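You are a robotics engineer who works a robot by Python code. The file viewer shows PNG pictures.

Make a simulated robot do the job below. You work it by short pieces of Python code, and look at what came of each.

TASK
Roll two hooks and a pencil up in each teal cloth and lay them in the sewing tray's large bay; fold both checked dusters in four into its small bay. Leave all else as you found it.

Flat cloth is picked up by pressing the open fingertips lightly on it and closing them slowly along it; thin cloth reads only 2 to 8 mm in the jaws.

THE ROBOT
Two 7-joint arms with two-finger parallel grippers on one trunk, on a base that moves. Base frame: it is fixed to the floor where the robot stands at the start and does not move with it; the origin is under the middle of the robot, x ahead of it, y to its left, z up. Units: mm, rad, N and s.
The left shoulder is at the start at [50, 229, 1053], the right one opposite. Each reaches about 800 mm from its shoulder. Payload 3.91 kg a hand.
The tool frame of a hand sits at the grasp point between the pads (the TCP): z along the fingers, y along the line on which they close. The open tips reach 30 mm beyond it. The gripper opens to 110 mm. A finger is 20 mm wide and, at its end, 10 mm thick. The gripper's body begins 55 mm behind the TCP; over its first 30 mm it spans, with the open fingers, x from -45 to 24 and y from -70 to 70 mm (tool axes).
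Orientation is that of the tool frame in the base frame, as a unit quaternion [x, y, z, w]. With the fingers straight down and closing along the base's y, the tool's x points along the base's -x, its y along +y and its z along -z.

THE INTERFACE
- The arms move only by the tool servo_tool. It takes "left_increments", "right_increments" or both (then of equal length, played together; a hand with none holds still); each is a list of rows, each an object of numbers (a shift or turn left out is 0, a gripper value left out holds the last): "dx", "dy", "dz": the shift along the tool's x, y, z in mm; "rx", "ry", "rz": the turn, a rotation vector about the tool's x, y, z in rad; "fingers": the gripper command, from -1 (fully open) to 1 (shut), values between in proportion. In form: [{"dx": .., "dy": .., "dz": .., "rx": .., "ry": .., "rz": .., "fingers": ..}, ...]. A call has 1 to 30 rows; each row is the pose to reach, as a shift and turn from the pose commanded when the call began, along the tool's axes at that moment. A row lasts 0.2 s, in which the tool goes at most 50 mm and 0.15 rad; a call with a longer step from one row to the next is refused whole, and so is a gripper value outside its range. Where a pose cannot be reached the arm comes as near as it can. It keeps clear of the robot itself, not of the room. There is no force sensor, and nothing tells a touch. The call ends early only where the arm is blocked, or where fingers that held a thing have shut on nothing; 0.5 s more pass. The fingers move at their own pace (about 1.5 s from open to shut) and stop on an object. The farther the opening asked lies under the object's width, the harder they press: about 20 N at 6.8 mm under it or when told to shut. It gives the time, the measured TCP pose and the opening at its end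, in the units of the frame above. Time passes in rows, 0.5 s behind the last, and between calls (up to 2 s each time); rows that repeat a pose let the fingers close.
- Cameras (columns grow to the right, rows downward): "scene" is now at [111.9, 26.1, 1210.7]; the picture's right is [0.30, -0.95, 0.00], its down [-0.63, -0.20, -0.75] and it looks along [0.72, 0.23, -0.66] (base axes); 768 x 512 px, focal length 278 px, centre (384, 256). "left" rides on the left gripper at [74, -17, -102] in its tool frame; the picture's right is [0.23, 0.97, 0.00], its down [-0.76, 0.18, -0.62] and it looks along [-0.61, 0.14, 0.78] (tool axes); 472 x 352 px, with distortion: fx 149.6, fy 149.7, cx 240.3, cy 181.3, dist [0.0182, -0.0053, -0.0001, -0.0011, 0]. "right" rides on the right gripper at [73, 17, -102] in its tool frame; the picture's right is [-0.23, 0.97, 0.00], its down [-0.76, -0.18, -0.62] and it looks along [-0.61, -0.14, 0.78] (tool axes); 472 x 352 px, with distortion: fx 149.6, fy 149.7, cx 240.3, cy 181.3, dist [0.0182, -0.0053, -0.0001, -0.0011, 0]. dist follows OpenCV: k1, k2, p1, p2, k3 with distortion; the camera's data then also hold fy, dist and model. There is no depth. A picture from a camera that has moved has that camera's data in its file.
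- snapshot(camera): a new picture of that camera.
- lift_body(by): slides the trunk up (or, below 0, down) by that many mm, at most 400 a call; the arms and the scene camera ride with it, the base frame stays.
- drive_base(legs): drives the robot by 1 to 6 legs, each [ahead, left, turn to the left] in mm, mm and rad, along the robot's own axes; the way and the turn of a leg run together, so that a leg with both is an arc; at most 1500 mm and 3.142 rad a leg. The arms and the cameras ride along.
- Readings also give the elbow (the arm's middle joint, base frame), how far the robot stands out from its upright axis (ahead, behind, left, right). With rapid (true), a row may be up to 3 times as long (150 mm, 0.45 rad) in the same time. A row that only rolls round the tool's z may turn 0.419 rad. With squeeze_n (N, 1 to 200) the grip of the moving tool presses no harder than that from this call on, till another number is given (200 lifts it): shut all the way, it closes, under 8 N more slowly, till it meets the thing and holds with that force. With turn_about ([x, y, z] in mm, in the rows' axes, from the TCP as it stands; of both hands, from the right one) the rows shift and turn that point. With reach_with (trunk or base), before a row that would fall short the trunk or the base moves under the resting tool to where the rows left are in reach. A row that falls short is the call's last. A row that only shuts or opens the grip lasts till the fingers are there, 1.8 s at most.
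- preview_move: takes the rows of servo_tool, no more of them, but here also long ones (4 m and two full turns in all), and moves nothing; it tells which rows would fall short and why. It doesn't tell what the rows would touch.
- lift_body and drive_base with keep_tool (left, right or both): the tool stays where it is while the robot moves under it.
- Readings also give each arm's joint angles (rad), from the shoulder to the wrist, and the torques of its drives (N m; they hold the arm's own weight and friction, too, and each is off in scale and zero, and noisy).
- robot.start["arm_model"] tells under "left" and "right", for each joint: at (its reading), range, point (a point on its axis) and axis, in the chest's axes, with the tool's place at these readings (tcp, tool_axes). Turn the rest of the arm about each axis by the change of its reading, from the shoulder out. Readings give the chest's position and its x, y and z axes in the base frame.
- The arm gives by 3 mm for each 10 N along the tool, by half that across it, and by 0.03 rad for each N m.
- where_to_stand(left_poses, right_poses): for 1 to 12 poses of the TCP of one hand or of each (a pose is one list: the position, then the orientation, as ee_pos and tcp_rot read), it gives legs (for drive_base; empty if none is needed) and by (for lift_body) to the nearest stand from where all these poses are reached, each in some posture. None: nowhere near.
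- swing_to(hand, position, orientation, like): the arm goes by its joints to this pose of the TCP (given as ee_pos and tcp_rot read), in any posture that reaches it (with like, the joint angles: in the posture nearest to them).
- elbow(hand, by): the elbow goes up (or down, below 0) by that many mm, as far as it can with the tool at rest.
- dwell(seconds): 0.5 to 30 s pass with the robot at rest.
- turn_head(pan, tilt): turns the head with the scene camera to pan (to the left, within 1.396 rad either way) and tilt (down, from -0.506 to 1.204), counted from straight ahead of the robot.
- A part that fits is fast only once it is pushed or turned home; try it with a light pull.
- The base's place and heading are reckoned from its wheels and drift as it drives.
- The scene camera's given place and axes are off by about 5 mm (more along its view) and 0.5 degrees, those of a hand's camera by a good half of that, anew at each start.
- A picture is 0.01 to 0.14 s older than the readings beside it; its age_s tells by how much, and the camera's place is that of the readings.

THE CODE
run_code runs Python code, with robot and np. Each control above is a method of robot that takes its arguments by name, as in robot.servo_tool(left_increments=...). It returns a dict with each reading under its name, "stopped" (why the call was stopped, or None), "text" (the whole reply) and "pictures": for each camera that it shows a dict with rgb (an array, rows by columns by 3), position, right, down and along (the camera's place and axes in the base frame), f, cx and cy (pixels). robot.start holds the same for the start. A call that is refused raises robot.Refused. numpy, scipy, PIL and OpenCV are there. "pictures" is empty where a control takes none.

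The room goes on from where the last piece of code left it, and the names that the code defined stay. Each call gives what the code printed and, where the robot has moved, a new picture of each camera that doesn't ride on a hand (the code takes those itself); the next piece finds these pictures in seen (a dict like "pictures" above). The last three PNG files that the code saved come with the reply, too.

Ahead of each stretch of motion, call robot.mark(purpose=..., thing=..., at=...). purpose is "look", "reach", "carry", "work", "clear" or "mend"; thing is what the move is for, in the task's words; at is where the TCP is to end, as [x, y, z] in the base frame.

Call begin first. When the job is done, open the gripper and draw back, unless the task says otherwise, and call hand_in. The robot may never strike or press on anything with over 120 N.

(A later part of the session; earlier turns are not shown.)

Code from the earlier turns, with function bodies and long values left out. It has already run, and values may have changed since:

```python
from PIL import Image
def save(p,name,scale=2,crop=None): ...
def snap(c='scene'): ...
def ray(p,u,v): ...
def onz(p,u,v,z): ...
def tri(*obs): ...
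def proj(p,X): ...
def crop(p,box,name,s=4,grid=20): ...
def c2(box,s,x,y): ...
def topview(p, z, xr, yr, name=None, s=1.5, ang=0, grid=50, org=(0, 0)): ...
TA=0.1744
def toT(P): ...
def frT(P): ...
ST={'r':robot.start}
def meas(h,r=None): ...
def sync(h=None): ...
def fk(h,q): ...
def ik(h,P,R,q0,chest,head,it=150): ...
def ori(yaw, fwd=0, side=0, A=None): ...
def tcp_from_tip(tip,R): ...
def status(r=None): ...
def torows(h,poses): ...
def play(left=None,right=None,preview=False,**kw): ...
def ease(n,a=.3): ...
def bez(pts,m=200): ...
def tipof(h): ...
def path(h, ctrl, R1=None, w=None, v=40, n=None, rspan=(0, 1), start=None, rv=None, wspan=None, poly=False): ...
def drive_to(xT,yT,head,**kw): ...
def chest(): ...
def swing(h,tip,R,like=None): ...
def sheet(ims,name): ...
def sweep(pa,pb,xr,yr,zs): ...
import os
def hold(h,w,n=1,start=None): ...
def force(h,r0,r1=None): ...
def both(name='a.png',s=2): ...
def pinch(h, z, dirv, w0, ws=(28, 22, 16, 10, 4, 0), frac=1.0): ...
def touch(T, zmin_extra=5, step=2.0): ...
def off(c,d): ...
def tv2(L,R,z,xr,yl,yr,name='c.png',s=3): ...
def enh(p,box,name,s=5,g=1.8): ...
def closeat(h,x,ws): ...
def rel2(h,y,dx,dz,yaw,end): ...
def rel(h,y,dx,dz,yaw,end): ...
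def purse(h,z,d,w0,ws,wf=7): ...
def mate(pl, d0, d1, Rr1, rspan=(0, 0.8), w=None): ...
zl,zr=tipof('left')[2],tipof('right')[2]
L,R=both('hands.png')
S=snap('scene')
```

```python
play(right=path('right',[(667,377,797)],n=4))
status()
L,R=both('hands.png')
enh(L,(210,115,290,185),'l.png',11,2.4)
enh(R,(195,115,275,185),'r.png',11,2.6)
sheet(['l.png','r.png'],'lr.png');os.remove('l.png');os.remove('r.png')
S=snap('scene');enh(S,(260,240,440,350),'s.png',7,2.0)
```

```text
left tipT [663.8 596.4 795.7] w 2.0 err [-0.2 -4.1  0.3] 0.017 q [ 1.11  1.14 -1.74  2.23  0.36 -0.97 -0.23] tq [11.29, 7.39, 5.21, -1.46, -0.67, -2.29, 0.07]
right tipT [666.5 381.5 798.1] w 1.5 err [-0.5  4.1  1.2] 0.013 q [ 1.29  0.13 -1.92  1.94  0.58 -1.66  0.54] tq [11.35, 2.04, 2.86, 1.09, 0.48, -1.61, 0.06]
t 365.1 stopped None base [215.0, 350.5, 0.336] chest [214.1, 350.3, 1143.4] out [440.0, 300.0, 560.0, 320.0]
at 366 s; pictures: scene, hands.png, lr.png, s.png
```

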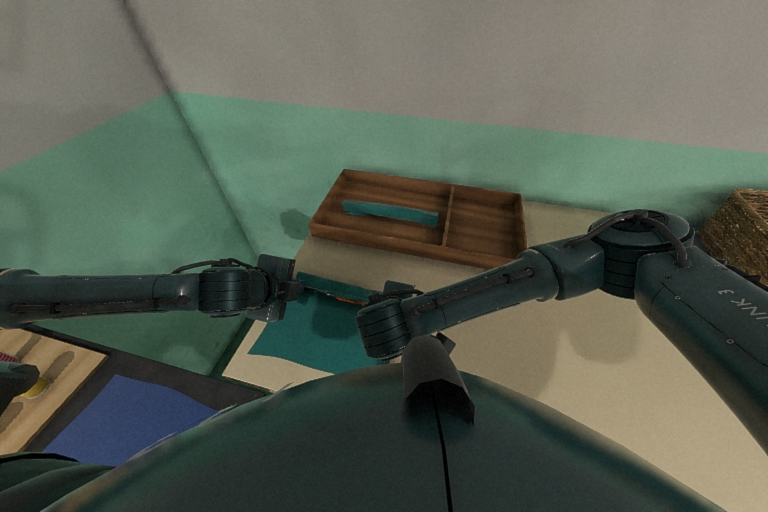

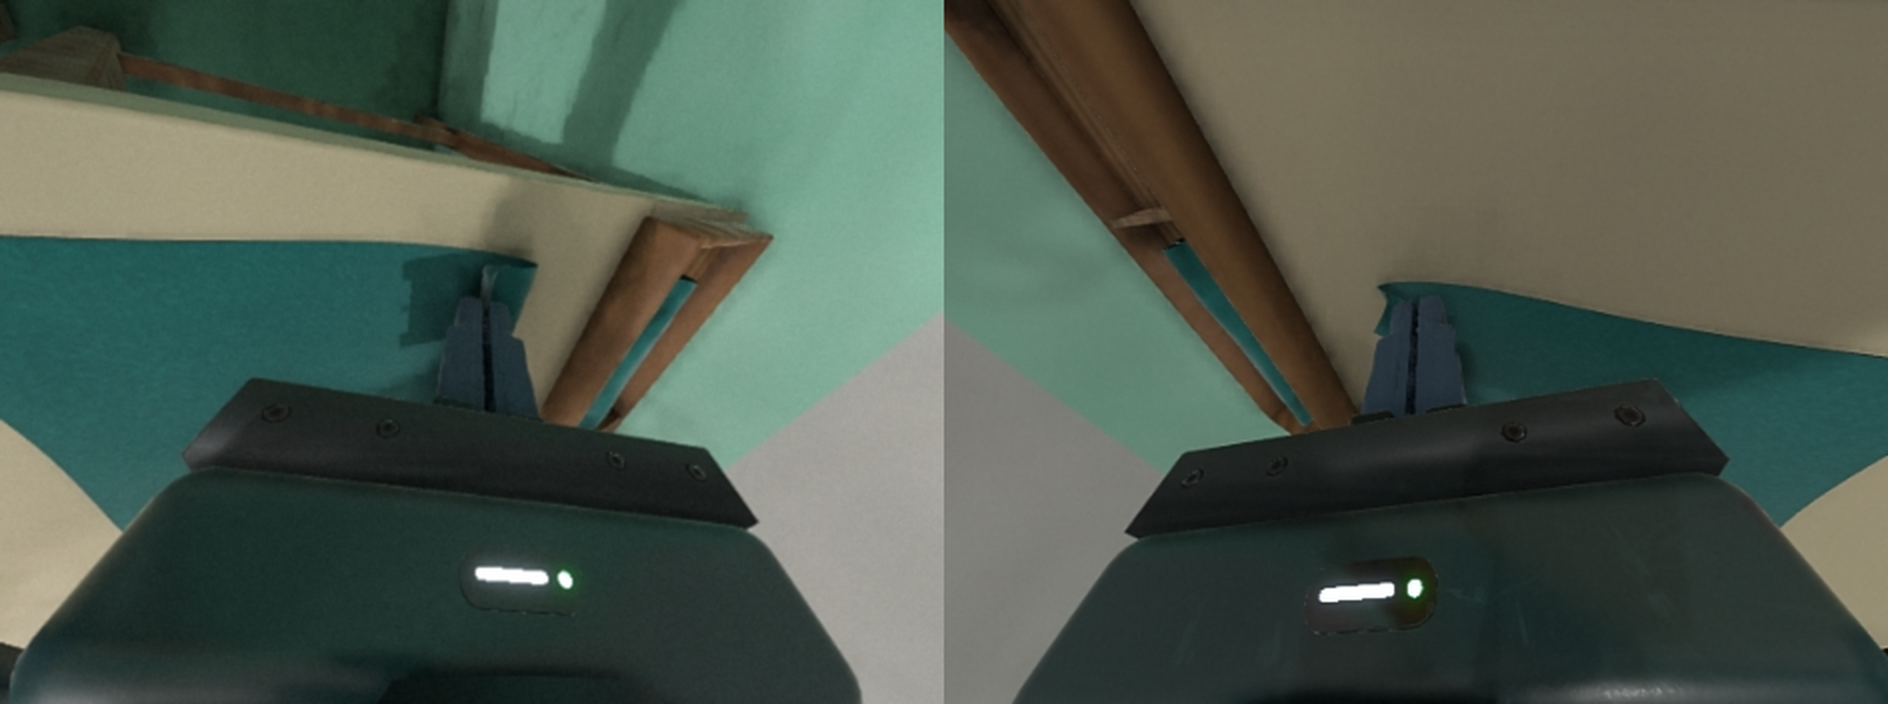

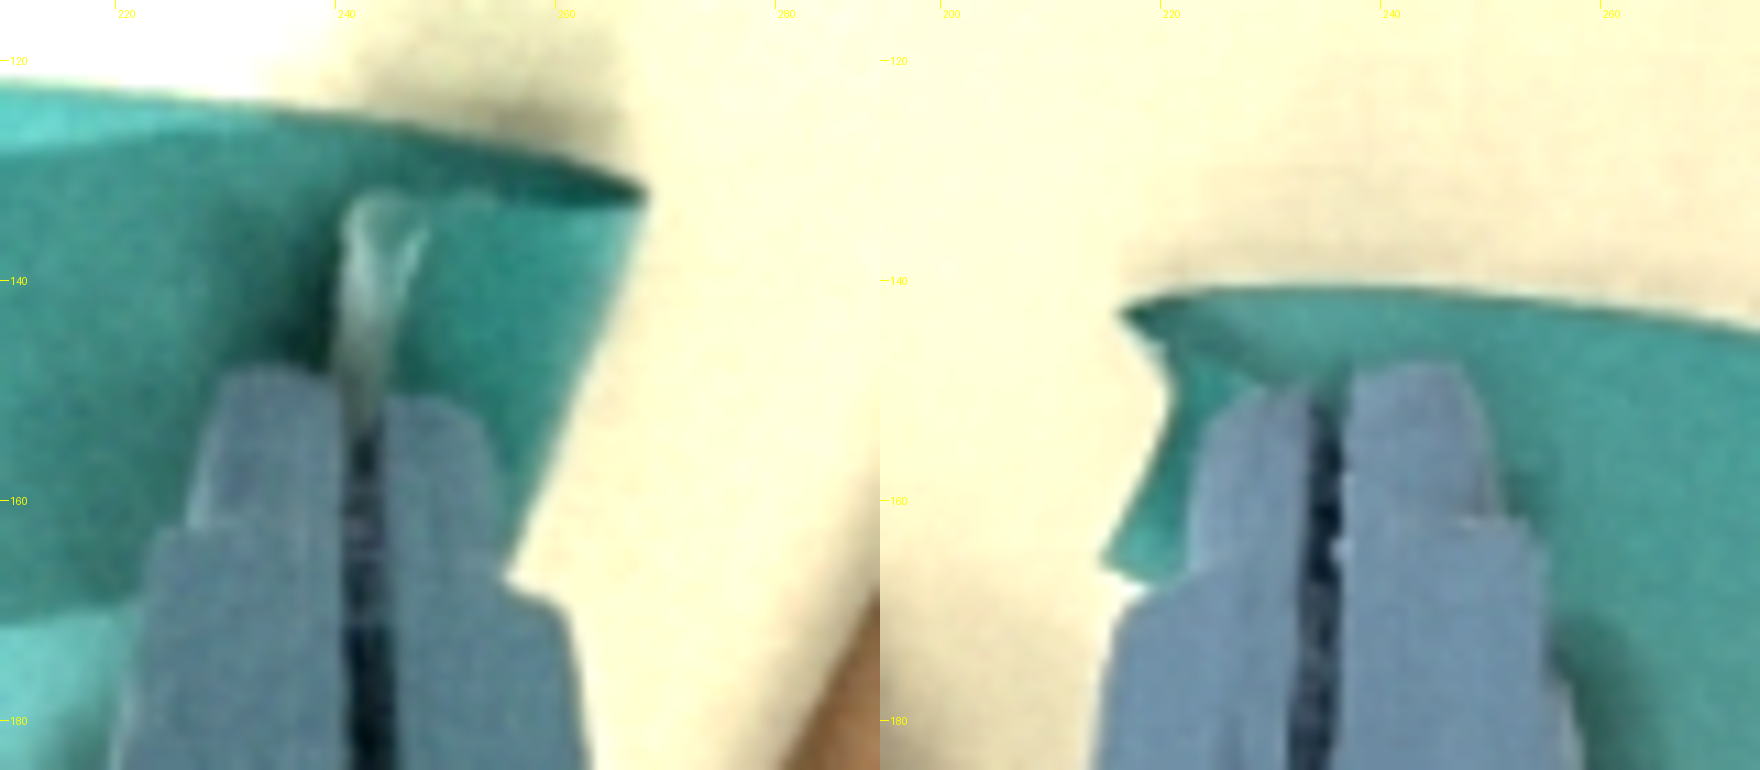

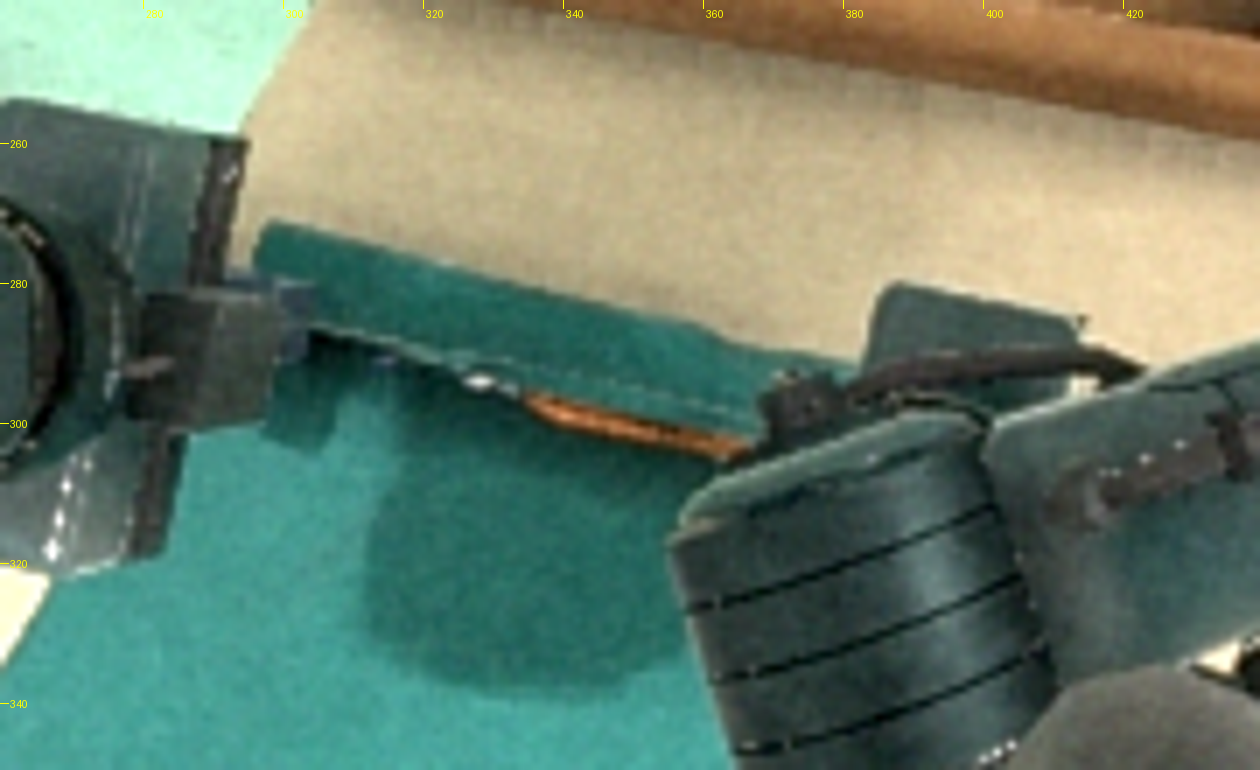

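```python
a=path('left',[(662,600,795)],n=2);b=path('right',[(666,389,797)],n=2)
play(left=a,right=b)
robot.mark(purpose='reach',thing='teal cloth (near edge)',at=frT([510,605,808]).round().tolist())
a=path('left',[(661,600,797)],w=14,wspan=(0,1),n=2);b=path('right',[(665,389,799)],w=14,wspan=(0,1),n=2)
a+=path('left',[(638,600,806),(580,603,850),(540,606,835)],R1=ori(90,-3),w=28,wspan=(.3,.8),rspan=(.15,1),start=a[-1],v=26)
b+=path('right',[(642,389,808),(585,395,852),(545,398,837)],R1=ori(-90,-3),w=28,wspan=(.3,.8),rspan=(.15,1),start=b[-1],n=len(a)-2)
r=play(left=a+path('left',[(510,606,780)],start=a[-1],n=2),right=b+path('right',[(514,398,782)],start=b[-1],n=2),preview=True)
play(left=a,right=b)
status()
L,R=both('hands.png');tv2(L,R,787,(480,730),(510,660),(340,490),'c.png',4)
S=snap('scene');enh(S,(260,240,440,350),'s.png',7,2.0)
```

```text
every row is in reach
left tipT [539.8 606.3 835.3] w 28.0 err [-0.2  0.3  0.3] 0.0 q [ 1.37  1.18 -1.69  2.29  1.35 -1.42 -0.6 ] tq [10.18, 0.58, 5.04, 1.55, -0.02, -0.01, 0.15]
right tipT [545.4 397.9 837.3] w 27.5 err [ 0.4 -0.2  0.3] 0.002 q [ 1.19  0.14 -1.53  1.95  1.26 -1.67  0.37] tq [11.33, -2.0, 5.64, 2.39, -0.06, 0.31, 0.11]
t 372.0 stopped None base [215.0, 350.4, 0.336] chest [214.2, 350.4, 1143.4] out [400.0, 300.0, 570.0, 310.0]
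at 372 s; pictures: scene, hands.png, c.png, s.png
```

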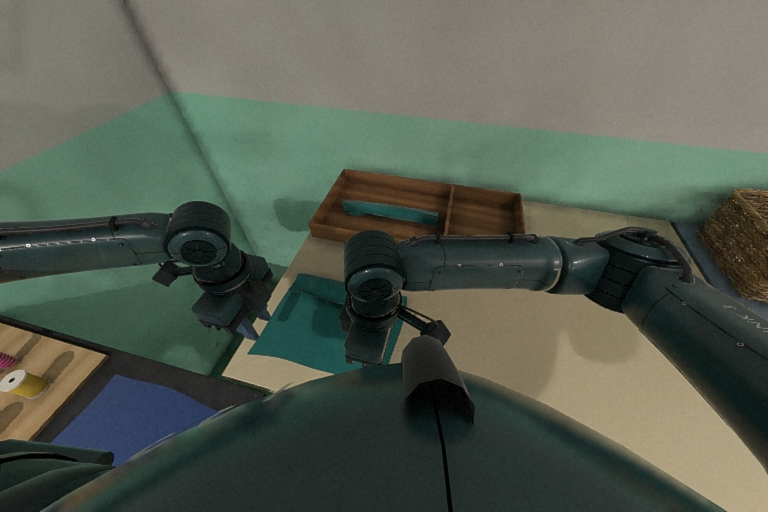

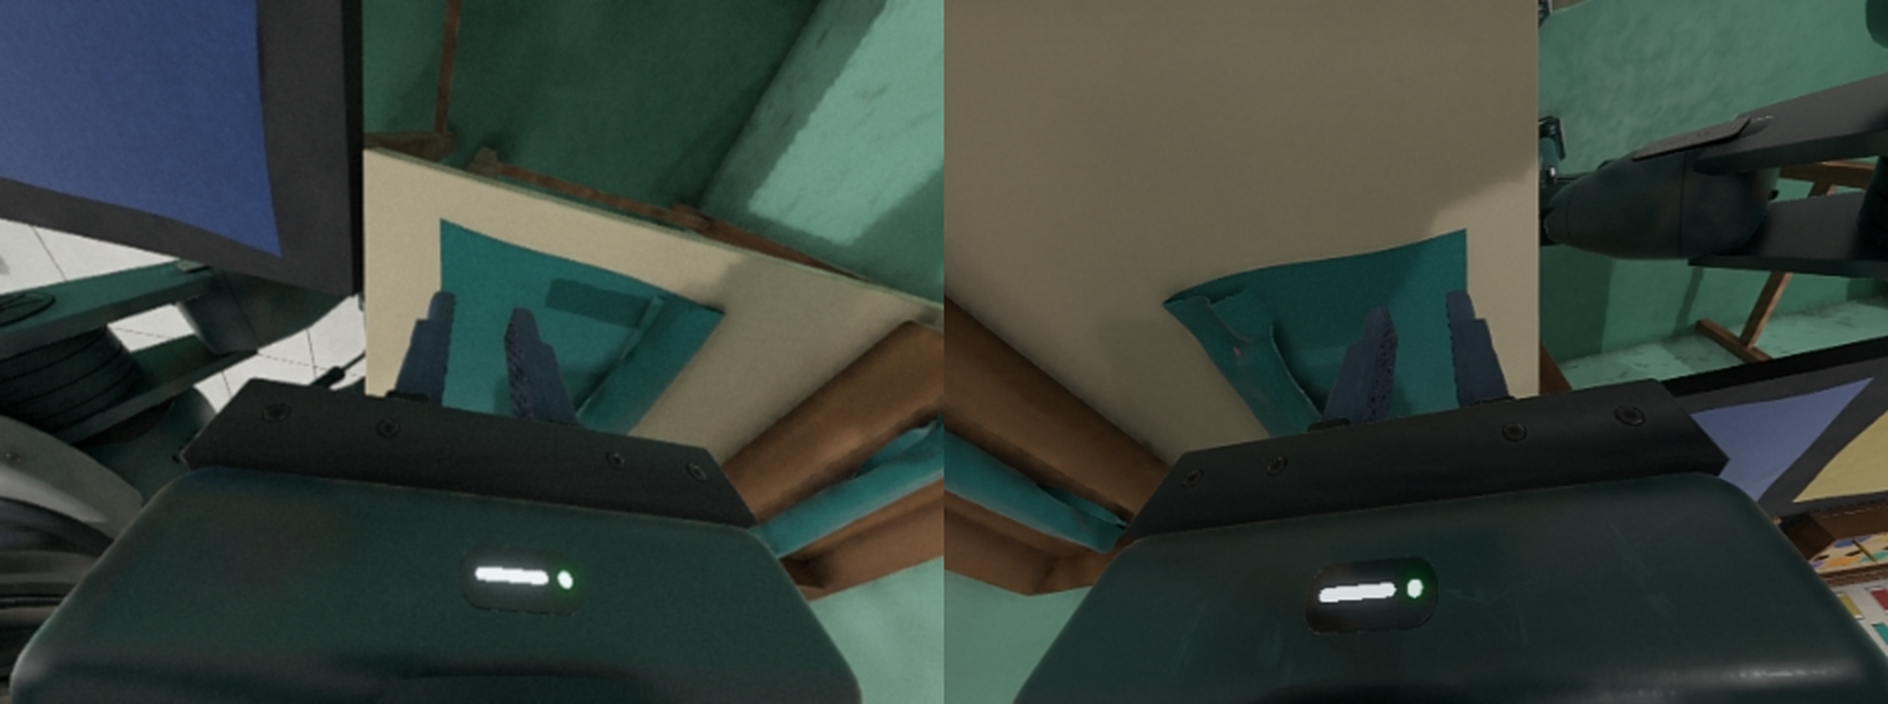

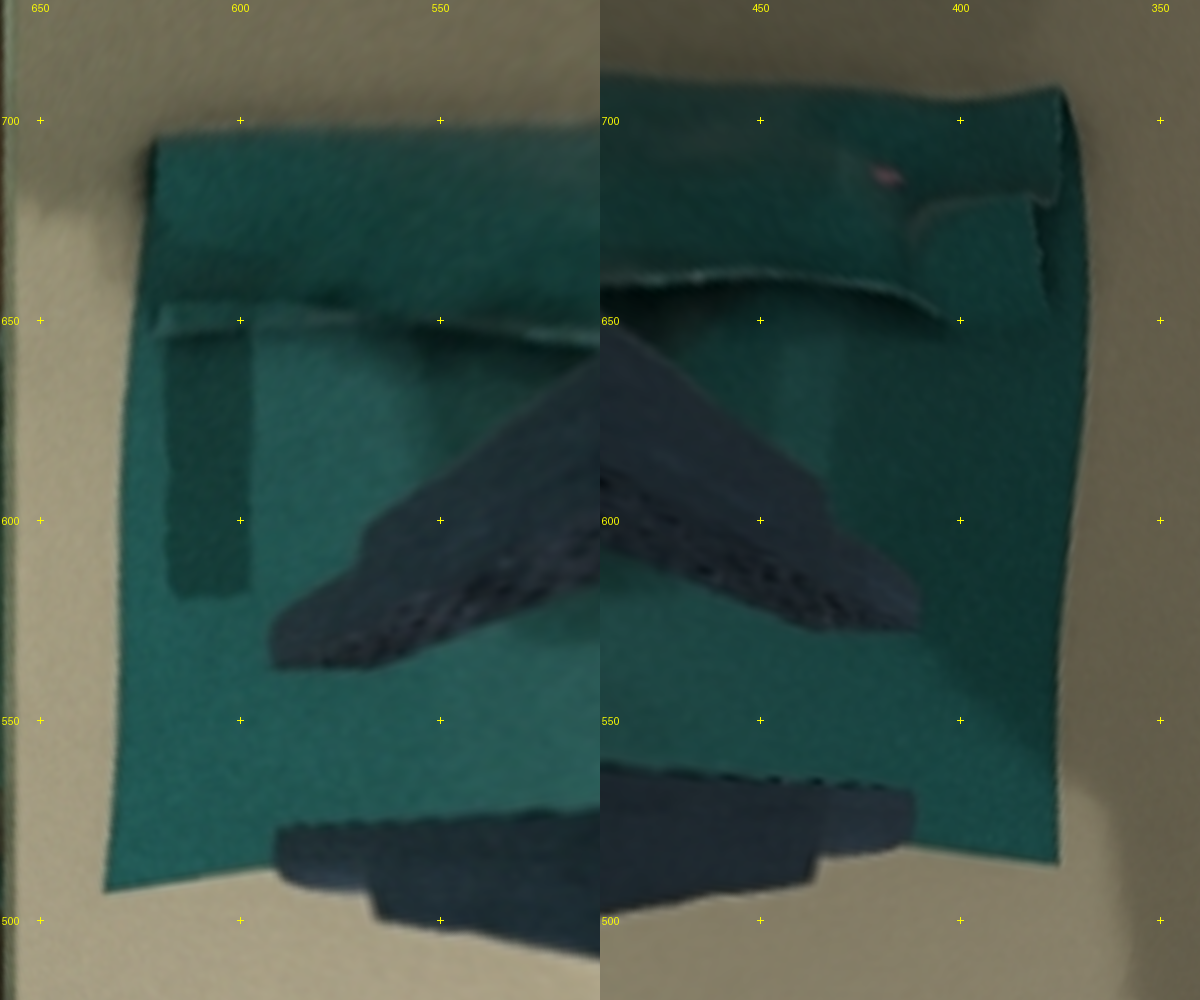

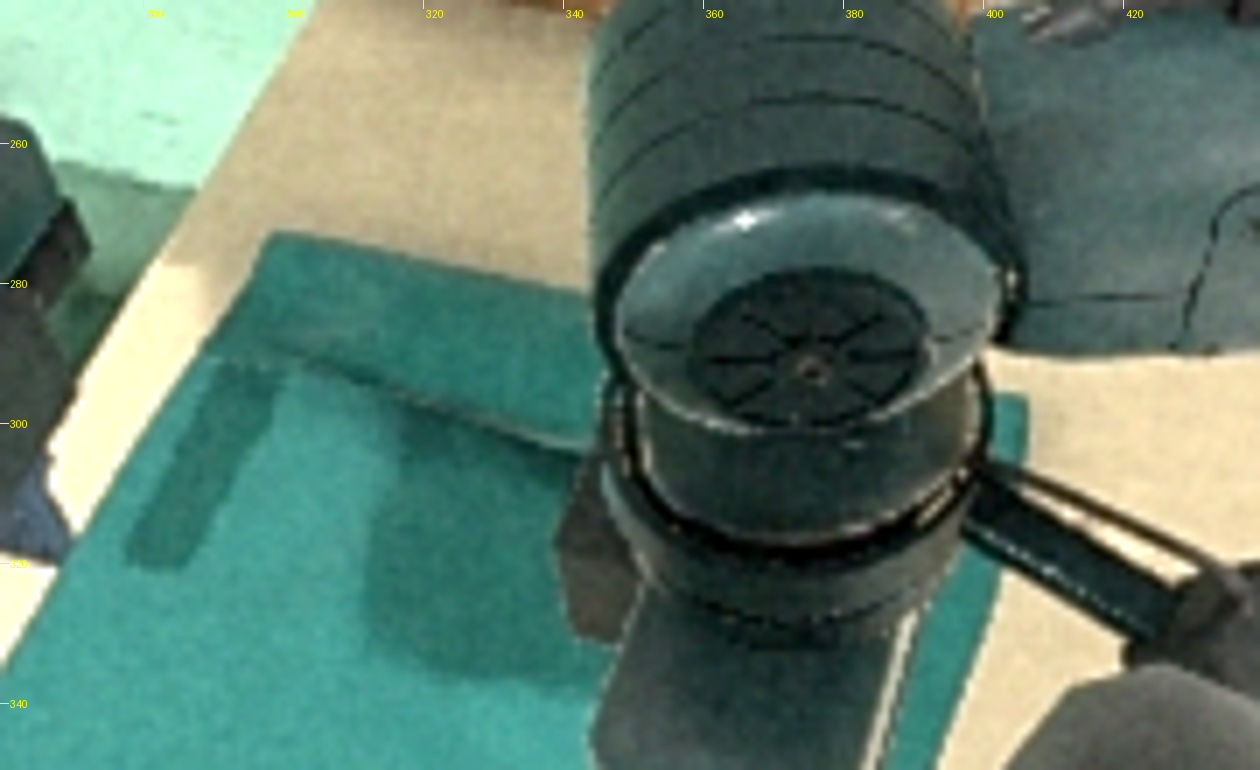

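```python
status()
L,R=both('a.png')
S=snap('scene'); save(S['rgb'],'s.png') if False else None
```

```text
left tipT [539.8 606.3 835.3] w 28.0 err [-0.2  0.3  0.3] 0.0 q [ 1.37  1.18 -1.69  2.29  1.35 -1.42 -0.6 ] tq [10.18, 0.58, 5.04, 1.55, -0.02, -0.01, 0.15]
right tipT [545.4 397.9 837.3] w 27.5 err [ 0.4 -0.2  0.3] 0.002 q [ 1.19  0.14 -1.53  1.95  1.26 -1.67  0.37] tq [11.33, -2.0, 5.64, 2.39, -0.06, 0.31, 0.11]
t 372.0 stopped None base [215.0, 350.4, 0.336] chest [214.2, 350.4, 1143.4] out [400.0, 300.0, 570.0, 310.0]
at 372 s; pictures: a.png
```

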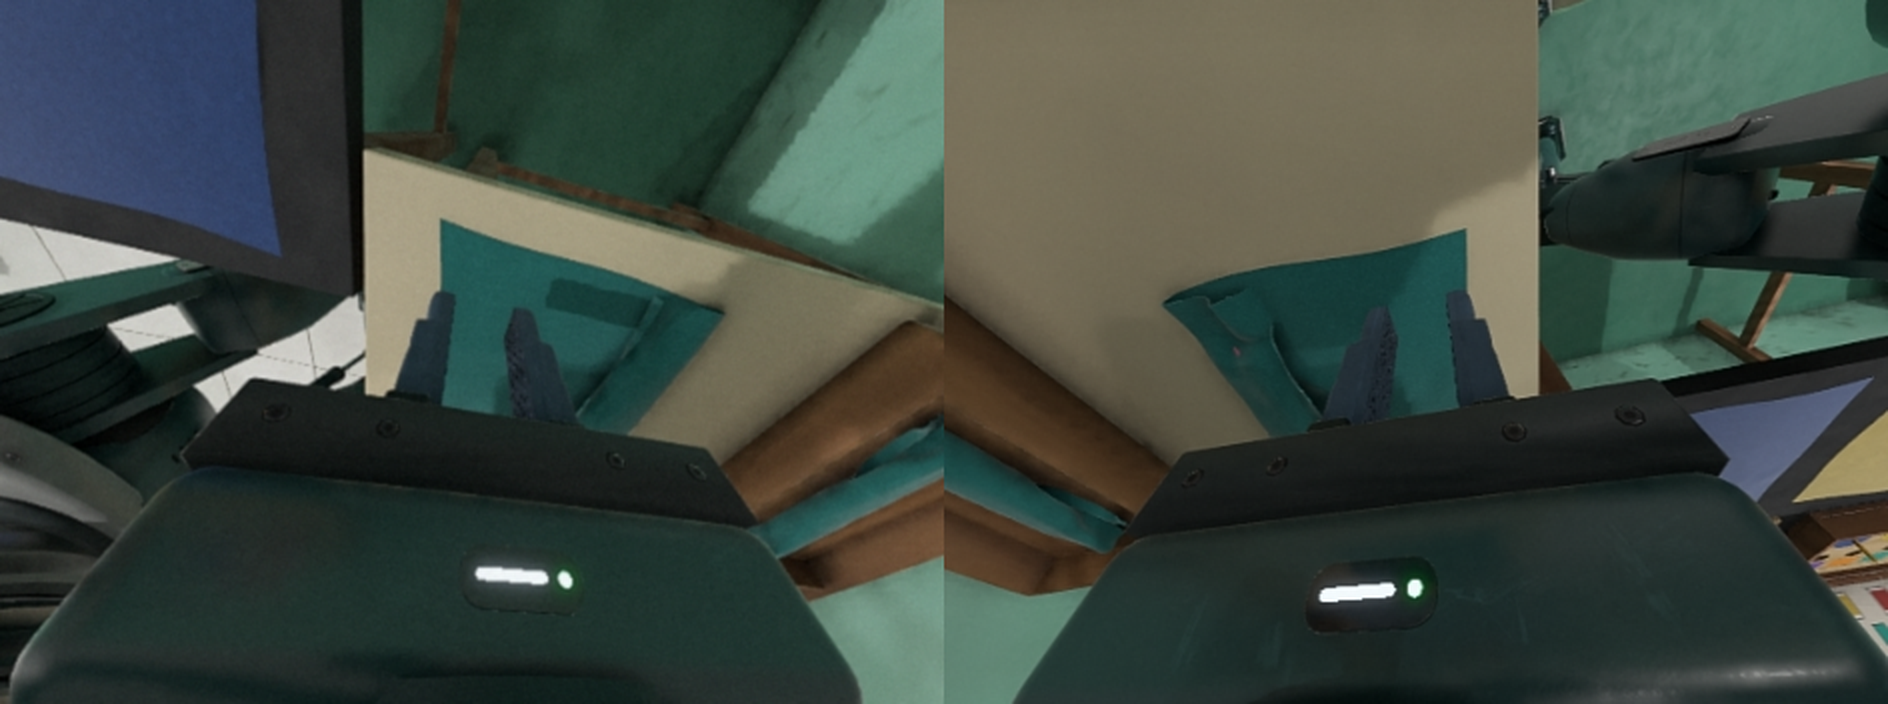

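```python
tv2(L,R,786,(470,760),(480,680),(330,530),'c.png',3)
S=snap('scene');topview(S,787,(450,1100),(100,700),'t.png',1.6,ang=TA)
Image.fromarray(S['rgb']).resize((1536,1024),Image.LANCZOS).save('s.png')
```

```text
at 372 s; pictures: c.png, t.png, s.png
```

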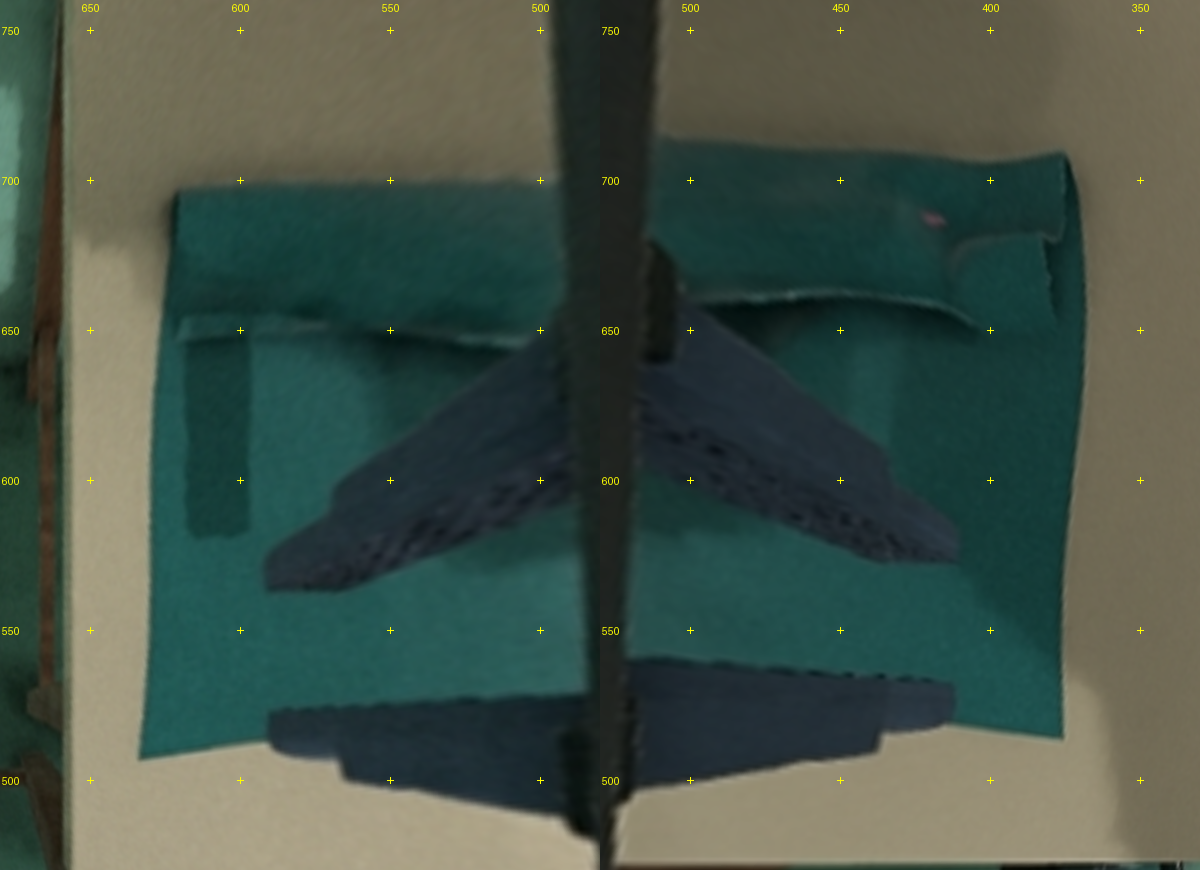

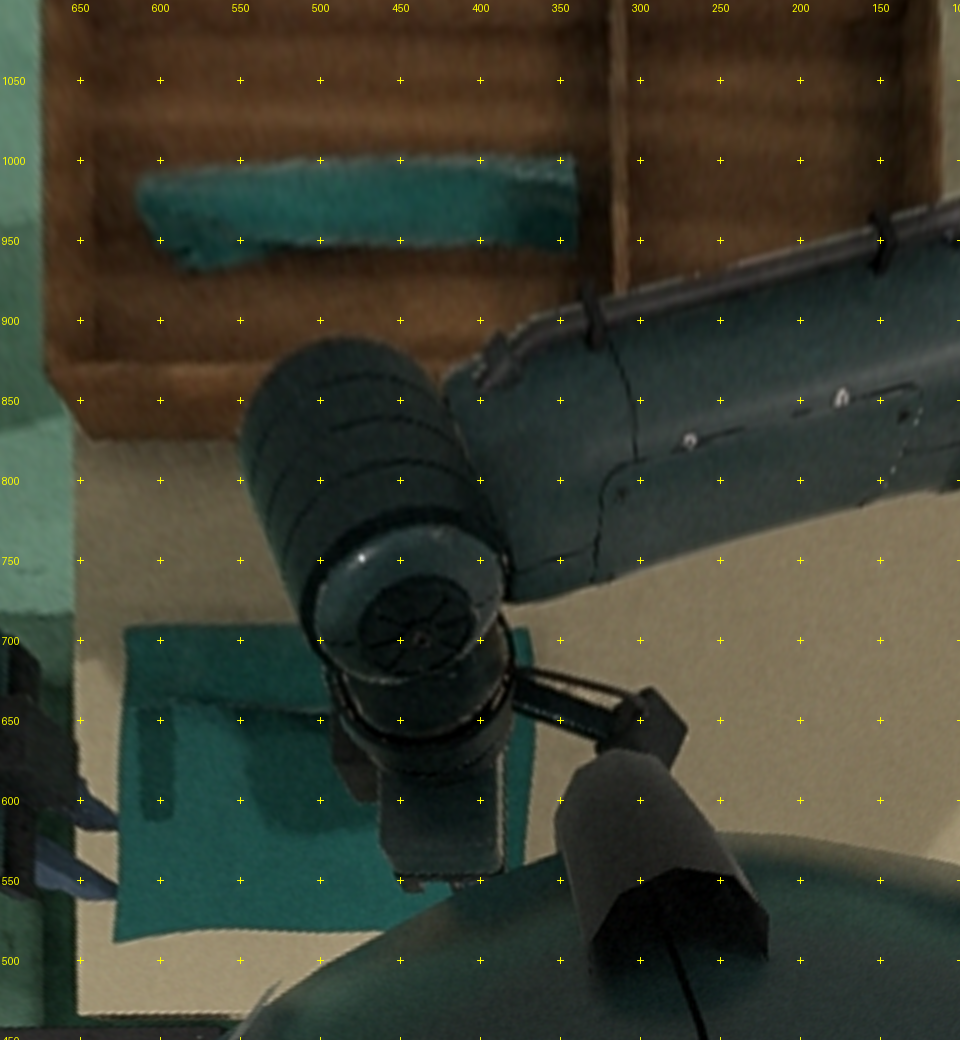

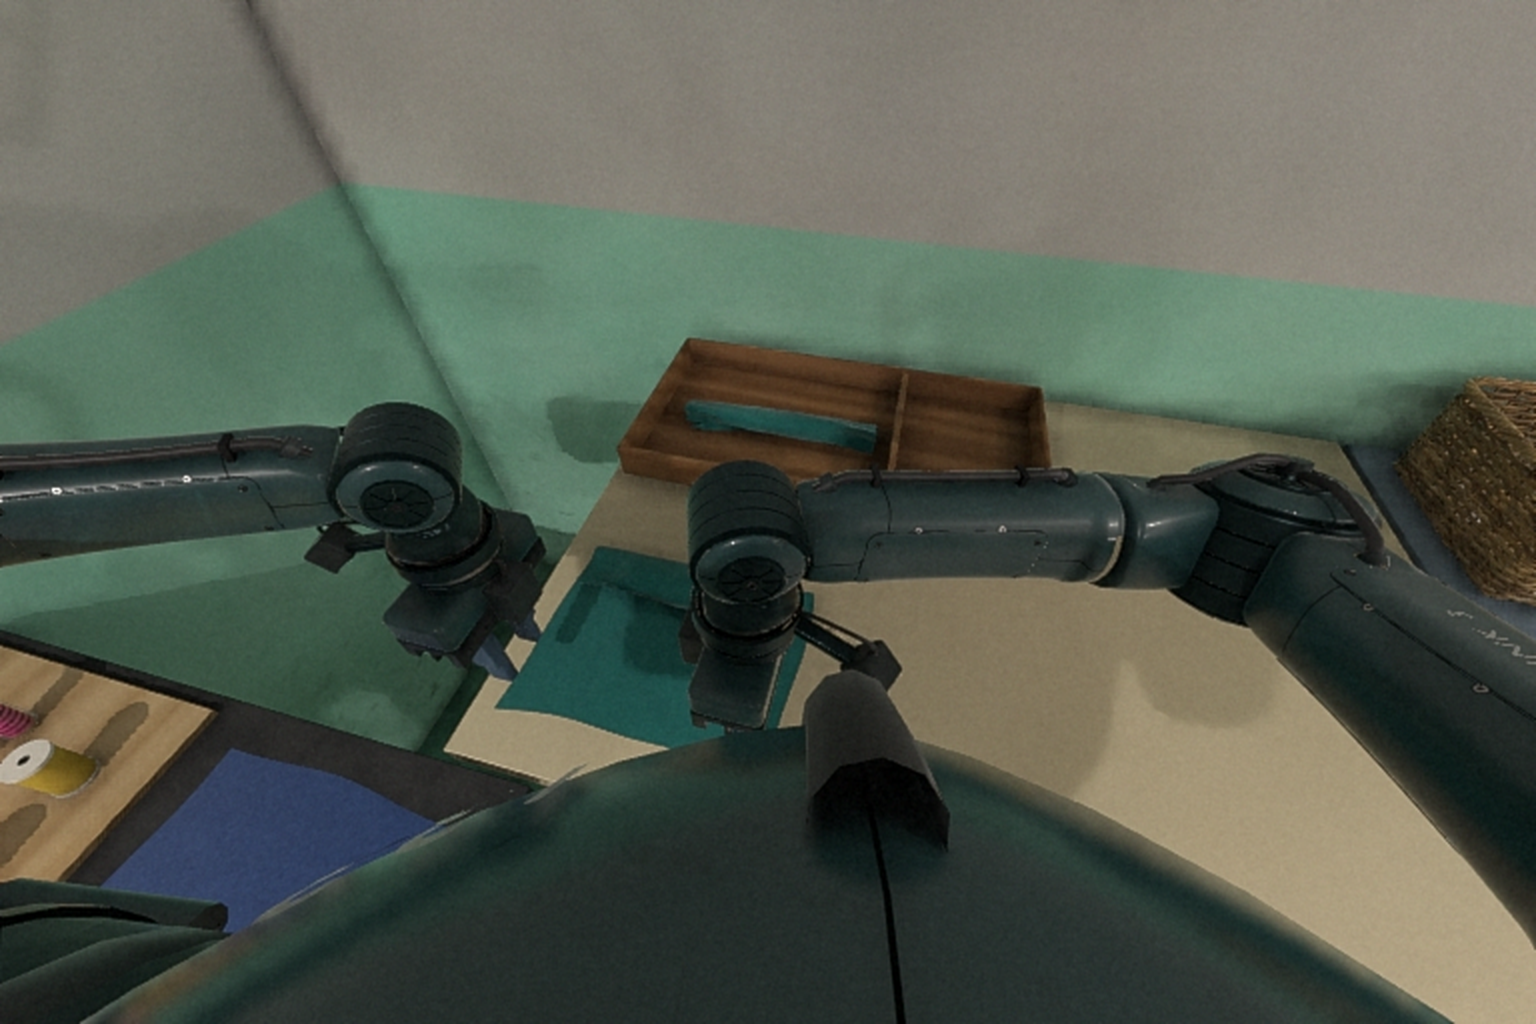

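```python
robot.mark(purpose='reach',thing='near edge of the second teal cloth',at=frT([524,608,808]).round().tolist())
pl=path('left',[(516,608,815),(513,608,800),(513,608,778.5)],ori(90,0),w=26,n=5)
pr=path('right',[(522,400,817),(519,400,802),(519,400,780.5)],ori(-90,0),w=26,n=5)
r0=ST['r']
r=play(left=pl,right=pr);status();print(force('left',r0),force('right',r0))
L,R=both('a.png')
```

```text
left tipT [512.9 608.3 780.3] w 25.0 err [-0.2  0.2  1.8] 0.004 q [ 1.21  1.23 -1.78  2.33  1.09 -1.27 -0.54] tq [6.46, 1.68, 3.04, 3.05, 0.04, 0.28, 0.14]
right tipT [519.  400.3 782.6] w 27.8 err [-0.1  0.1  2.1] 0.006 q [ 1.1   0.11 -1.67  1.95  1.08 -1.6   0.44] tq [9.1, -3.18, 3.6, 2.16, 0.07, 0.45, 0.07]
t 373.6 stopped None base [215.0, 350.5, 0.336] chest [213.7, 350.0, 1143.7] out [390.0, 300.0, 580.0, 300.0]
[-0.9 -1.5 -7.5] [-1.3  0.8 -6.5]
at 374 s; pictures: scene, a.png
```

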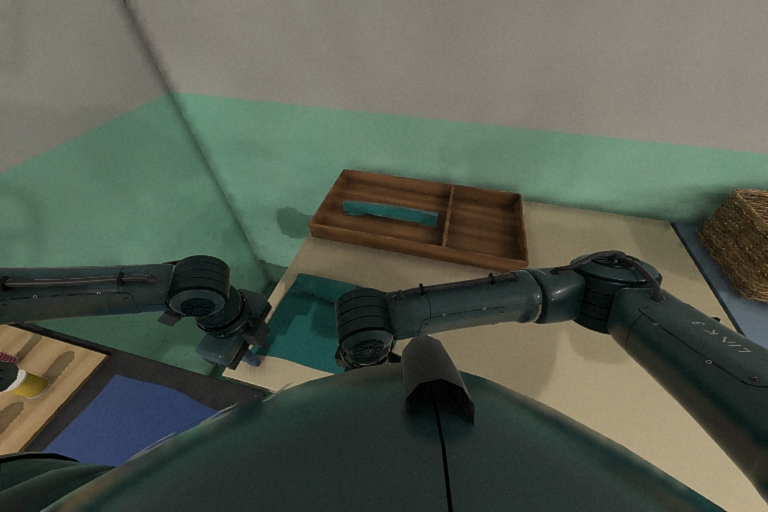

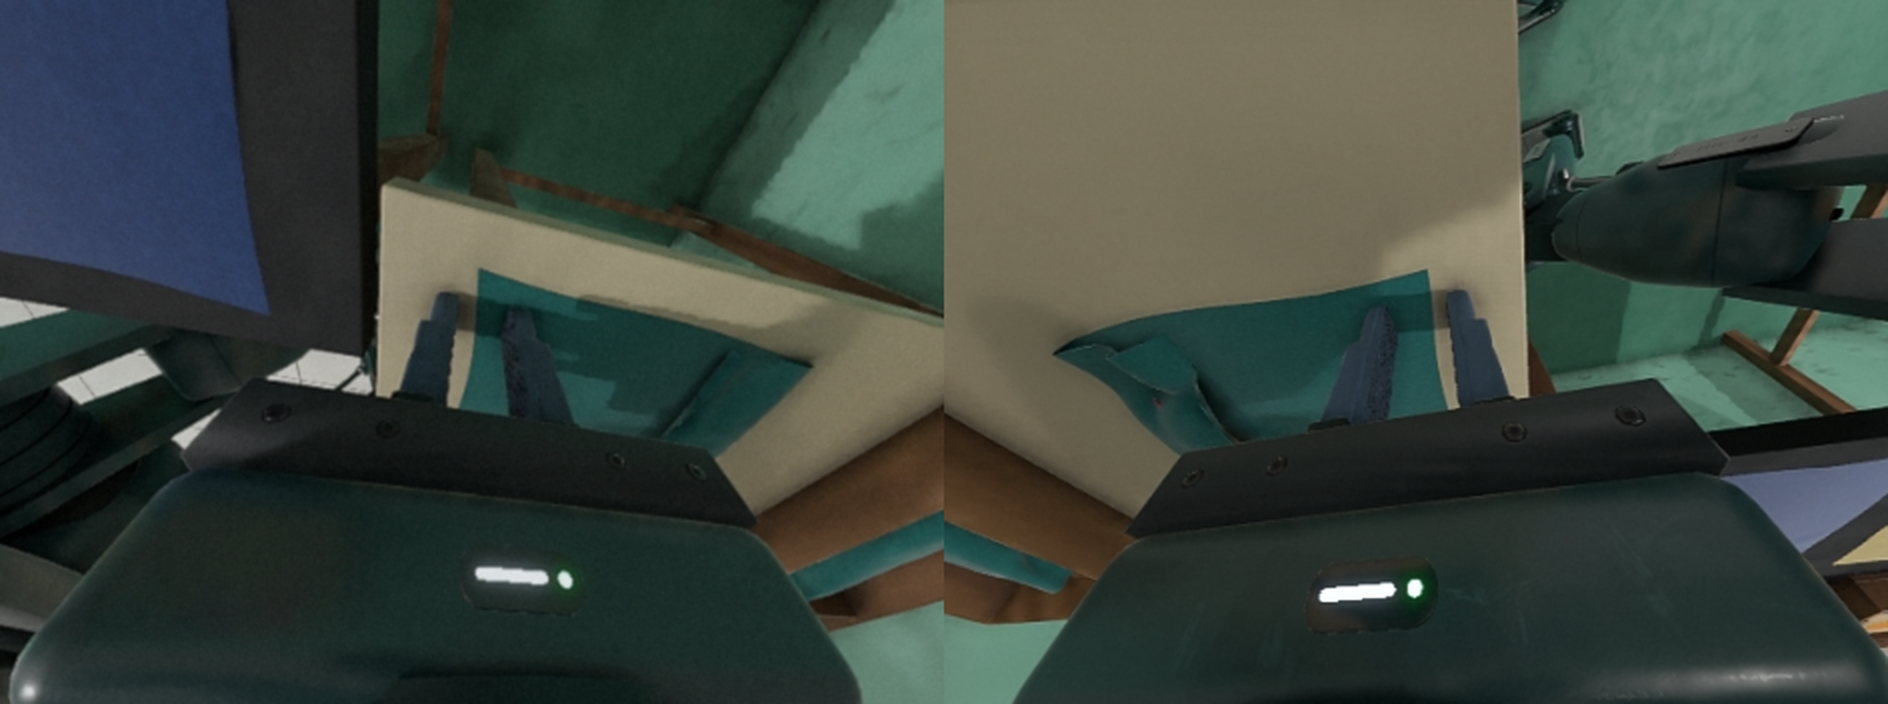

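```python
pl=pinch('left',778.2,(1,0,0),26,ws=(20,14,8,3,0));pr=pinch('right',780.3,(1,0,0),26,ws=(20,14,8,3,0))
r=play(left=pl,right=pr);status()
L,R=both('a.png')
```

```text
left tipT [524.2 607.6 780.3] w 2.0 err [-0.4 -0.3  2.1] 0.005 q [ 1.22  1.21 -1.77  2.3   1.11 -1.27 -0.56] tq [7.9, 2.01, 3.69, 1.64, -0.2, -0.05, 0.07]
right tipT [529.7 401.  782.7] w 2.0 err [-1.   0.8  2.4] 0.008 q [ 1.11  0.12 -1.66  1.92  1.08 -1.6   0.41] tq [9.02, -2.01, 3.9, 2.07, 0.1, 0.15, 0.04]
t 380.0 stopped None base [215.0, 350.5, 0.336] chest [213.7, 350.0, 1143.4] out [390.0, 300.0, 570.0, 300.0]
at 380 s; pictures: scene, a.png
```

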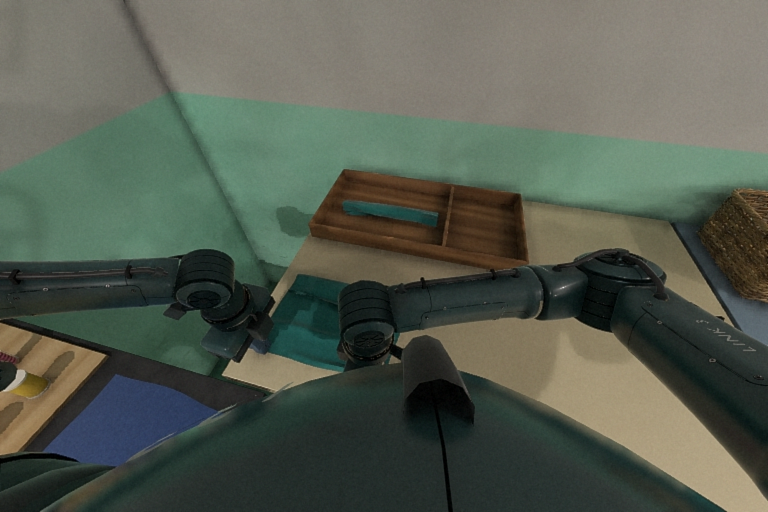

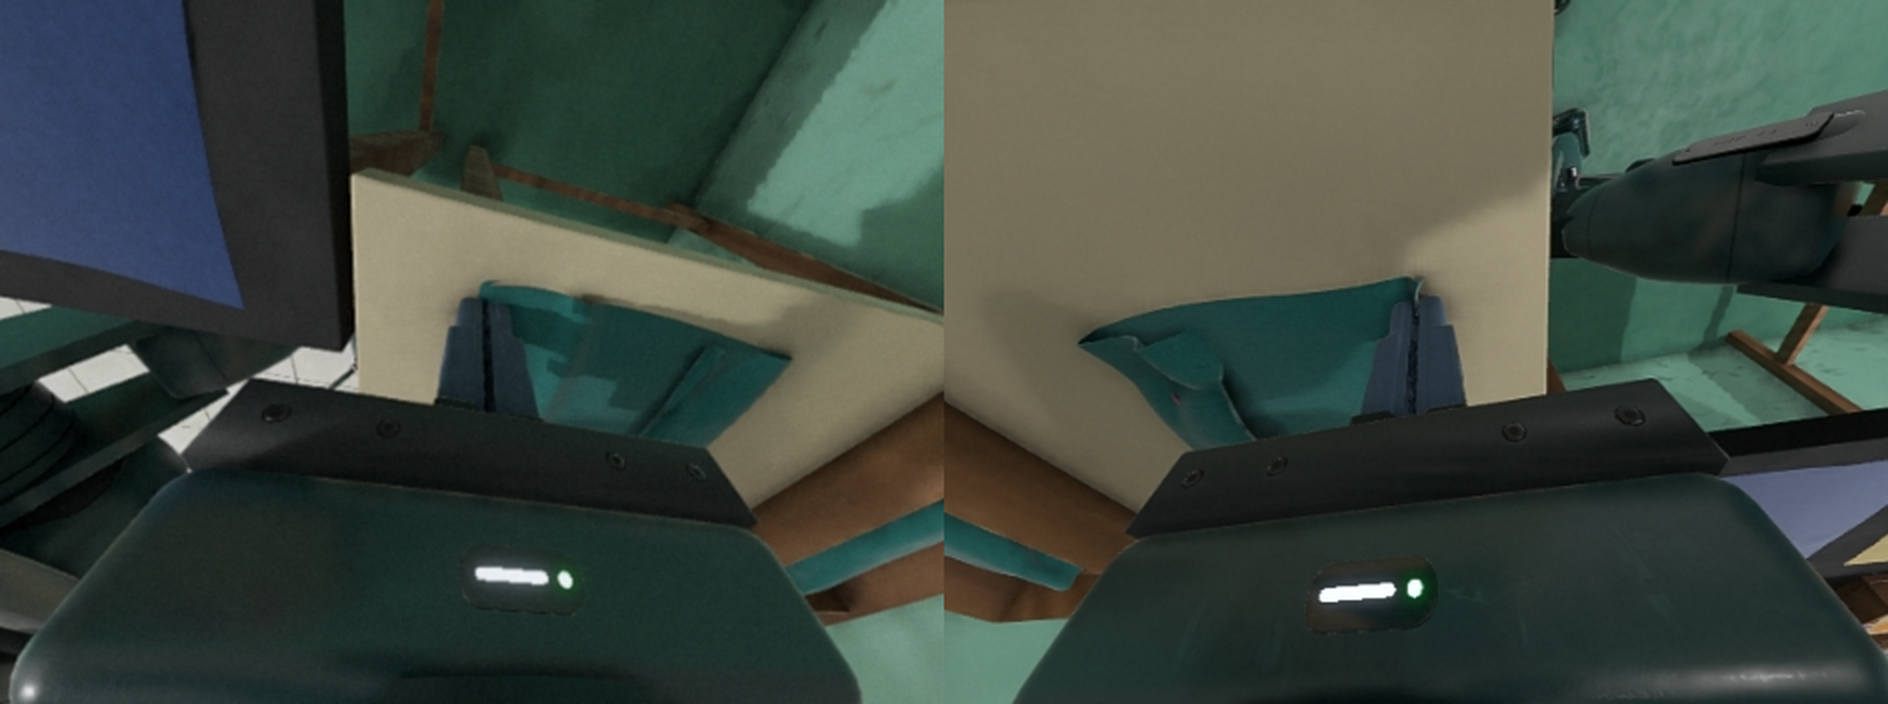

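```python
def arcpts(x0,y0,z0,cx,r1,th1,dy,n=40,slack=3):
    out=[]
    r0=cx-x0
    for th in np.linspace(180,th1,n)[1:]:
        u=(180-th)/180;r=r0+(r1-r0)*u-slack*min(1,u*6)
        out.append((cx+r*np.cos(np.radians(th)),y0+dy*min(1,u*1.2),z0+min(1,u*4)*4+r*np.sin(np.radians(th))))
    return out
cl=arcpts(524.5,608,780,663,122,50,-9);cr=arcpts(530.5,400,782,669,122,50,-6)
print(np.round(cl[::6]),np.round(cl[-1]),np.round(cr[-1]))
pl=path('left',cl,ori(90,-10),poly=True,n=16);pr=path('right',cr,ori(-90,-10),poly=True,n=16)
play(left=pl,right=pr,preview=True)
pl2=path('left',[(775,599,840),(785,599,790)],ori(90,-15),n=5,start=pl[-1]);pr2=path('right',[(781,394,842),(791,394,792)],ori(-90,-15),n=5,start=pr[-1])
play(left=pl+pl2,right=pr+pr2,preview=True)
```

```text
[[525. 608. 788.]
 [540. 607. 835.]
 [567. 605. 874.]
 [605. 604. 900.]
 [648. 603. 911.]
 [692. 602. 907.]
 [731. 601. 888.]] [742. 600. 879.] [748. 395. 881.]
every row is in reach
every row is in reach
at 380 s; pictures: scene
```

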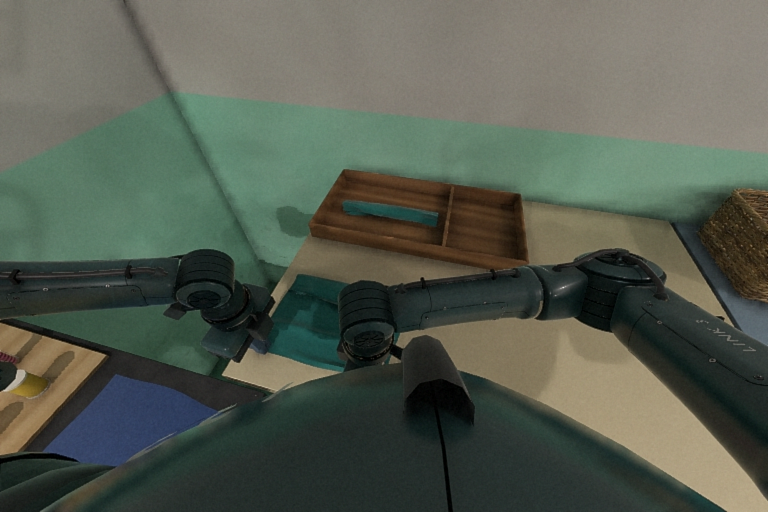

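```python
robot.mark(purpose='work',thing='roll the second teal cloth over the hooks and pencil',at=frT([793,599,817]).round().tolist())
r0=ST['r'];r=play(left=pl,right=pr);status()
L,R=both('a.png');tv2(L,R,790,(600,850),(480,680),(330,530),'c.png',3)
```

```text
left tipT [742.4 600.5 878.9] w 0.0 err [-0.1  0.4  0.2] 0.002 q [ 1.49  0.62 -1.6   1.35  1.62 -1.63 -1.  ] tq [20.35, 0.37, 5.88, 0.31, 0.07, -0.09, 0.13]
right tipT [748.3 394.6 880.6] w 2.0 err [-0.3 -0.2 -0. ] 0.007 q [ 1.34  0.12 -1.36  1.19  1.45 -1.72 -0.35] tq [15.58, -1.11, 5.99, 1.83, 0.04, 0.27, 0.12]
t 383.7 stopped None base [215.0, 350.4, 0.336] chest [214.1, 350.3, 1143.1] out [600.0, 300.0, 460.0, 320.0]
at 384 s; pictures: scene, a.png, c.png
```

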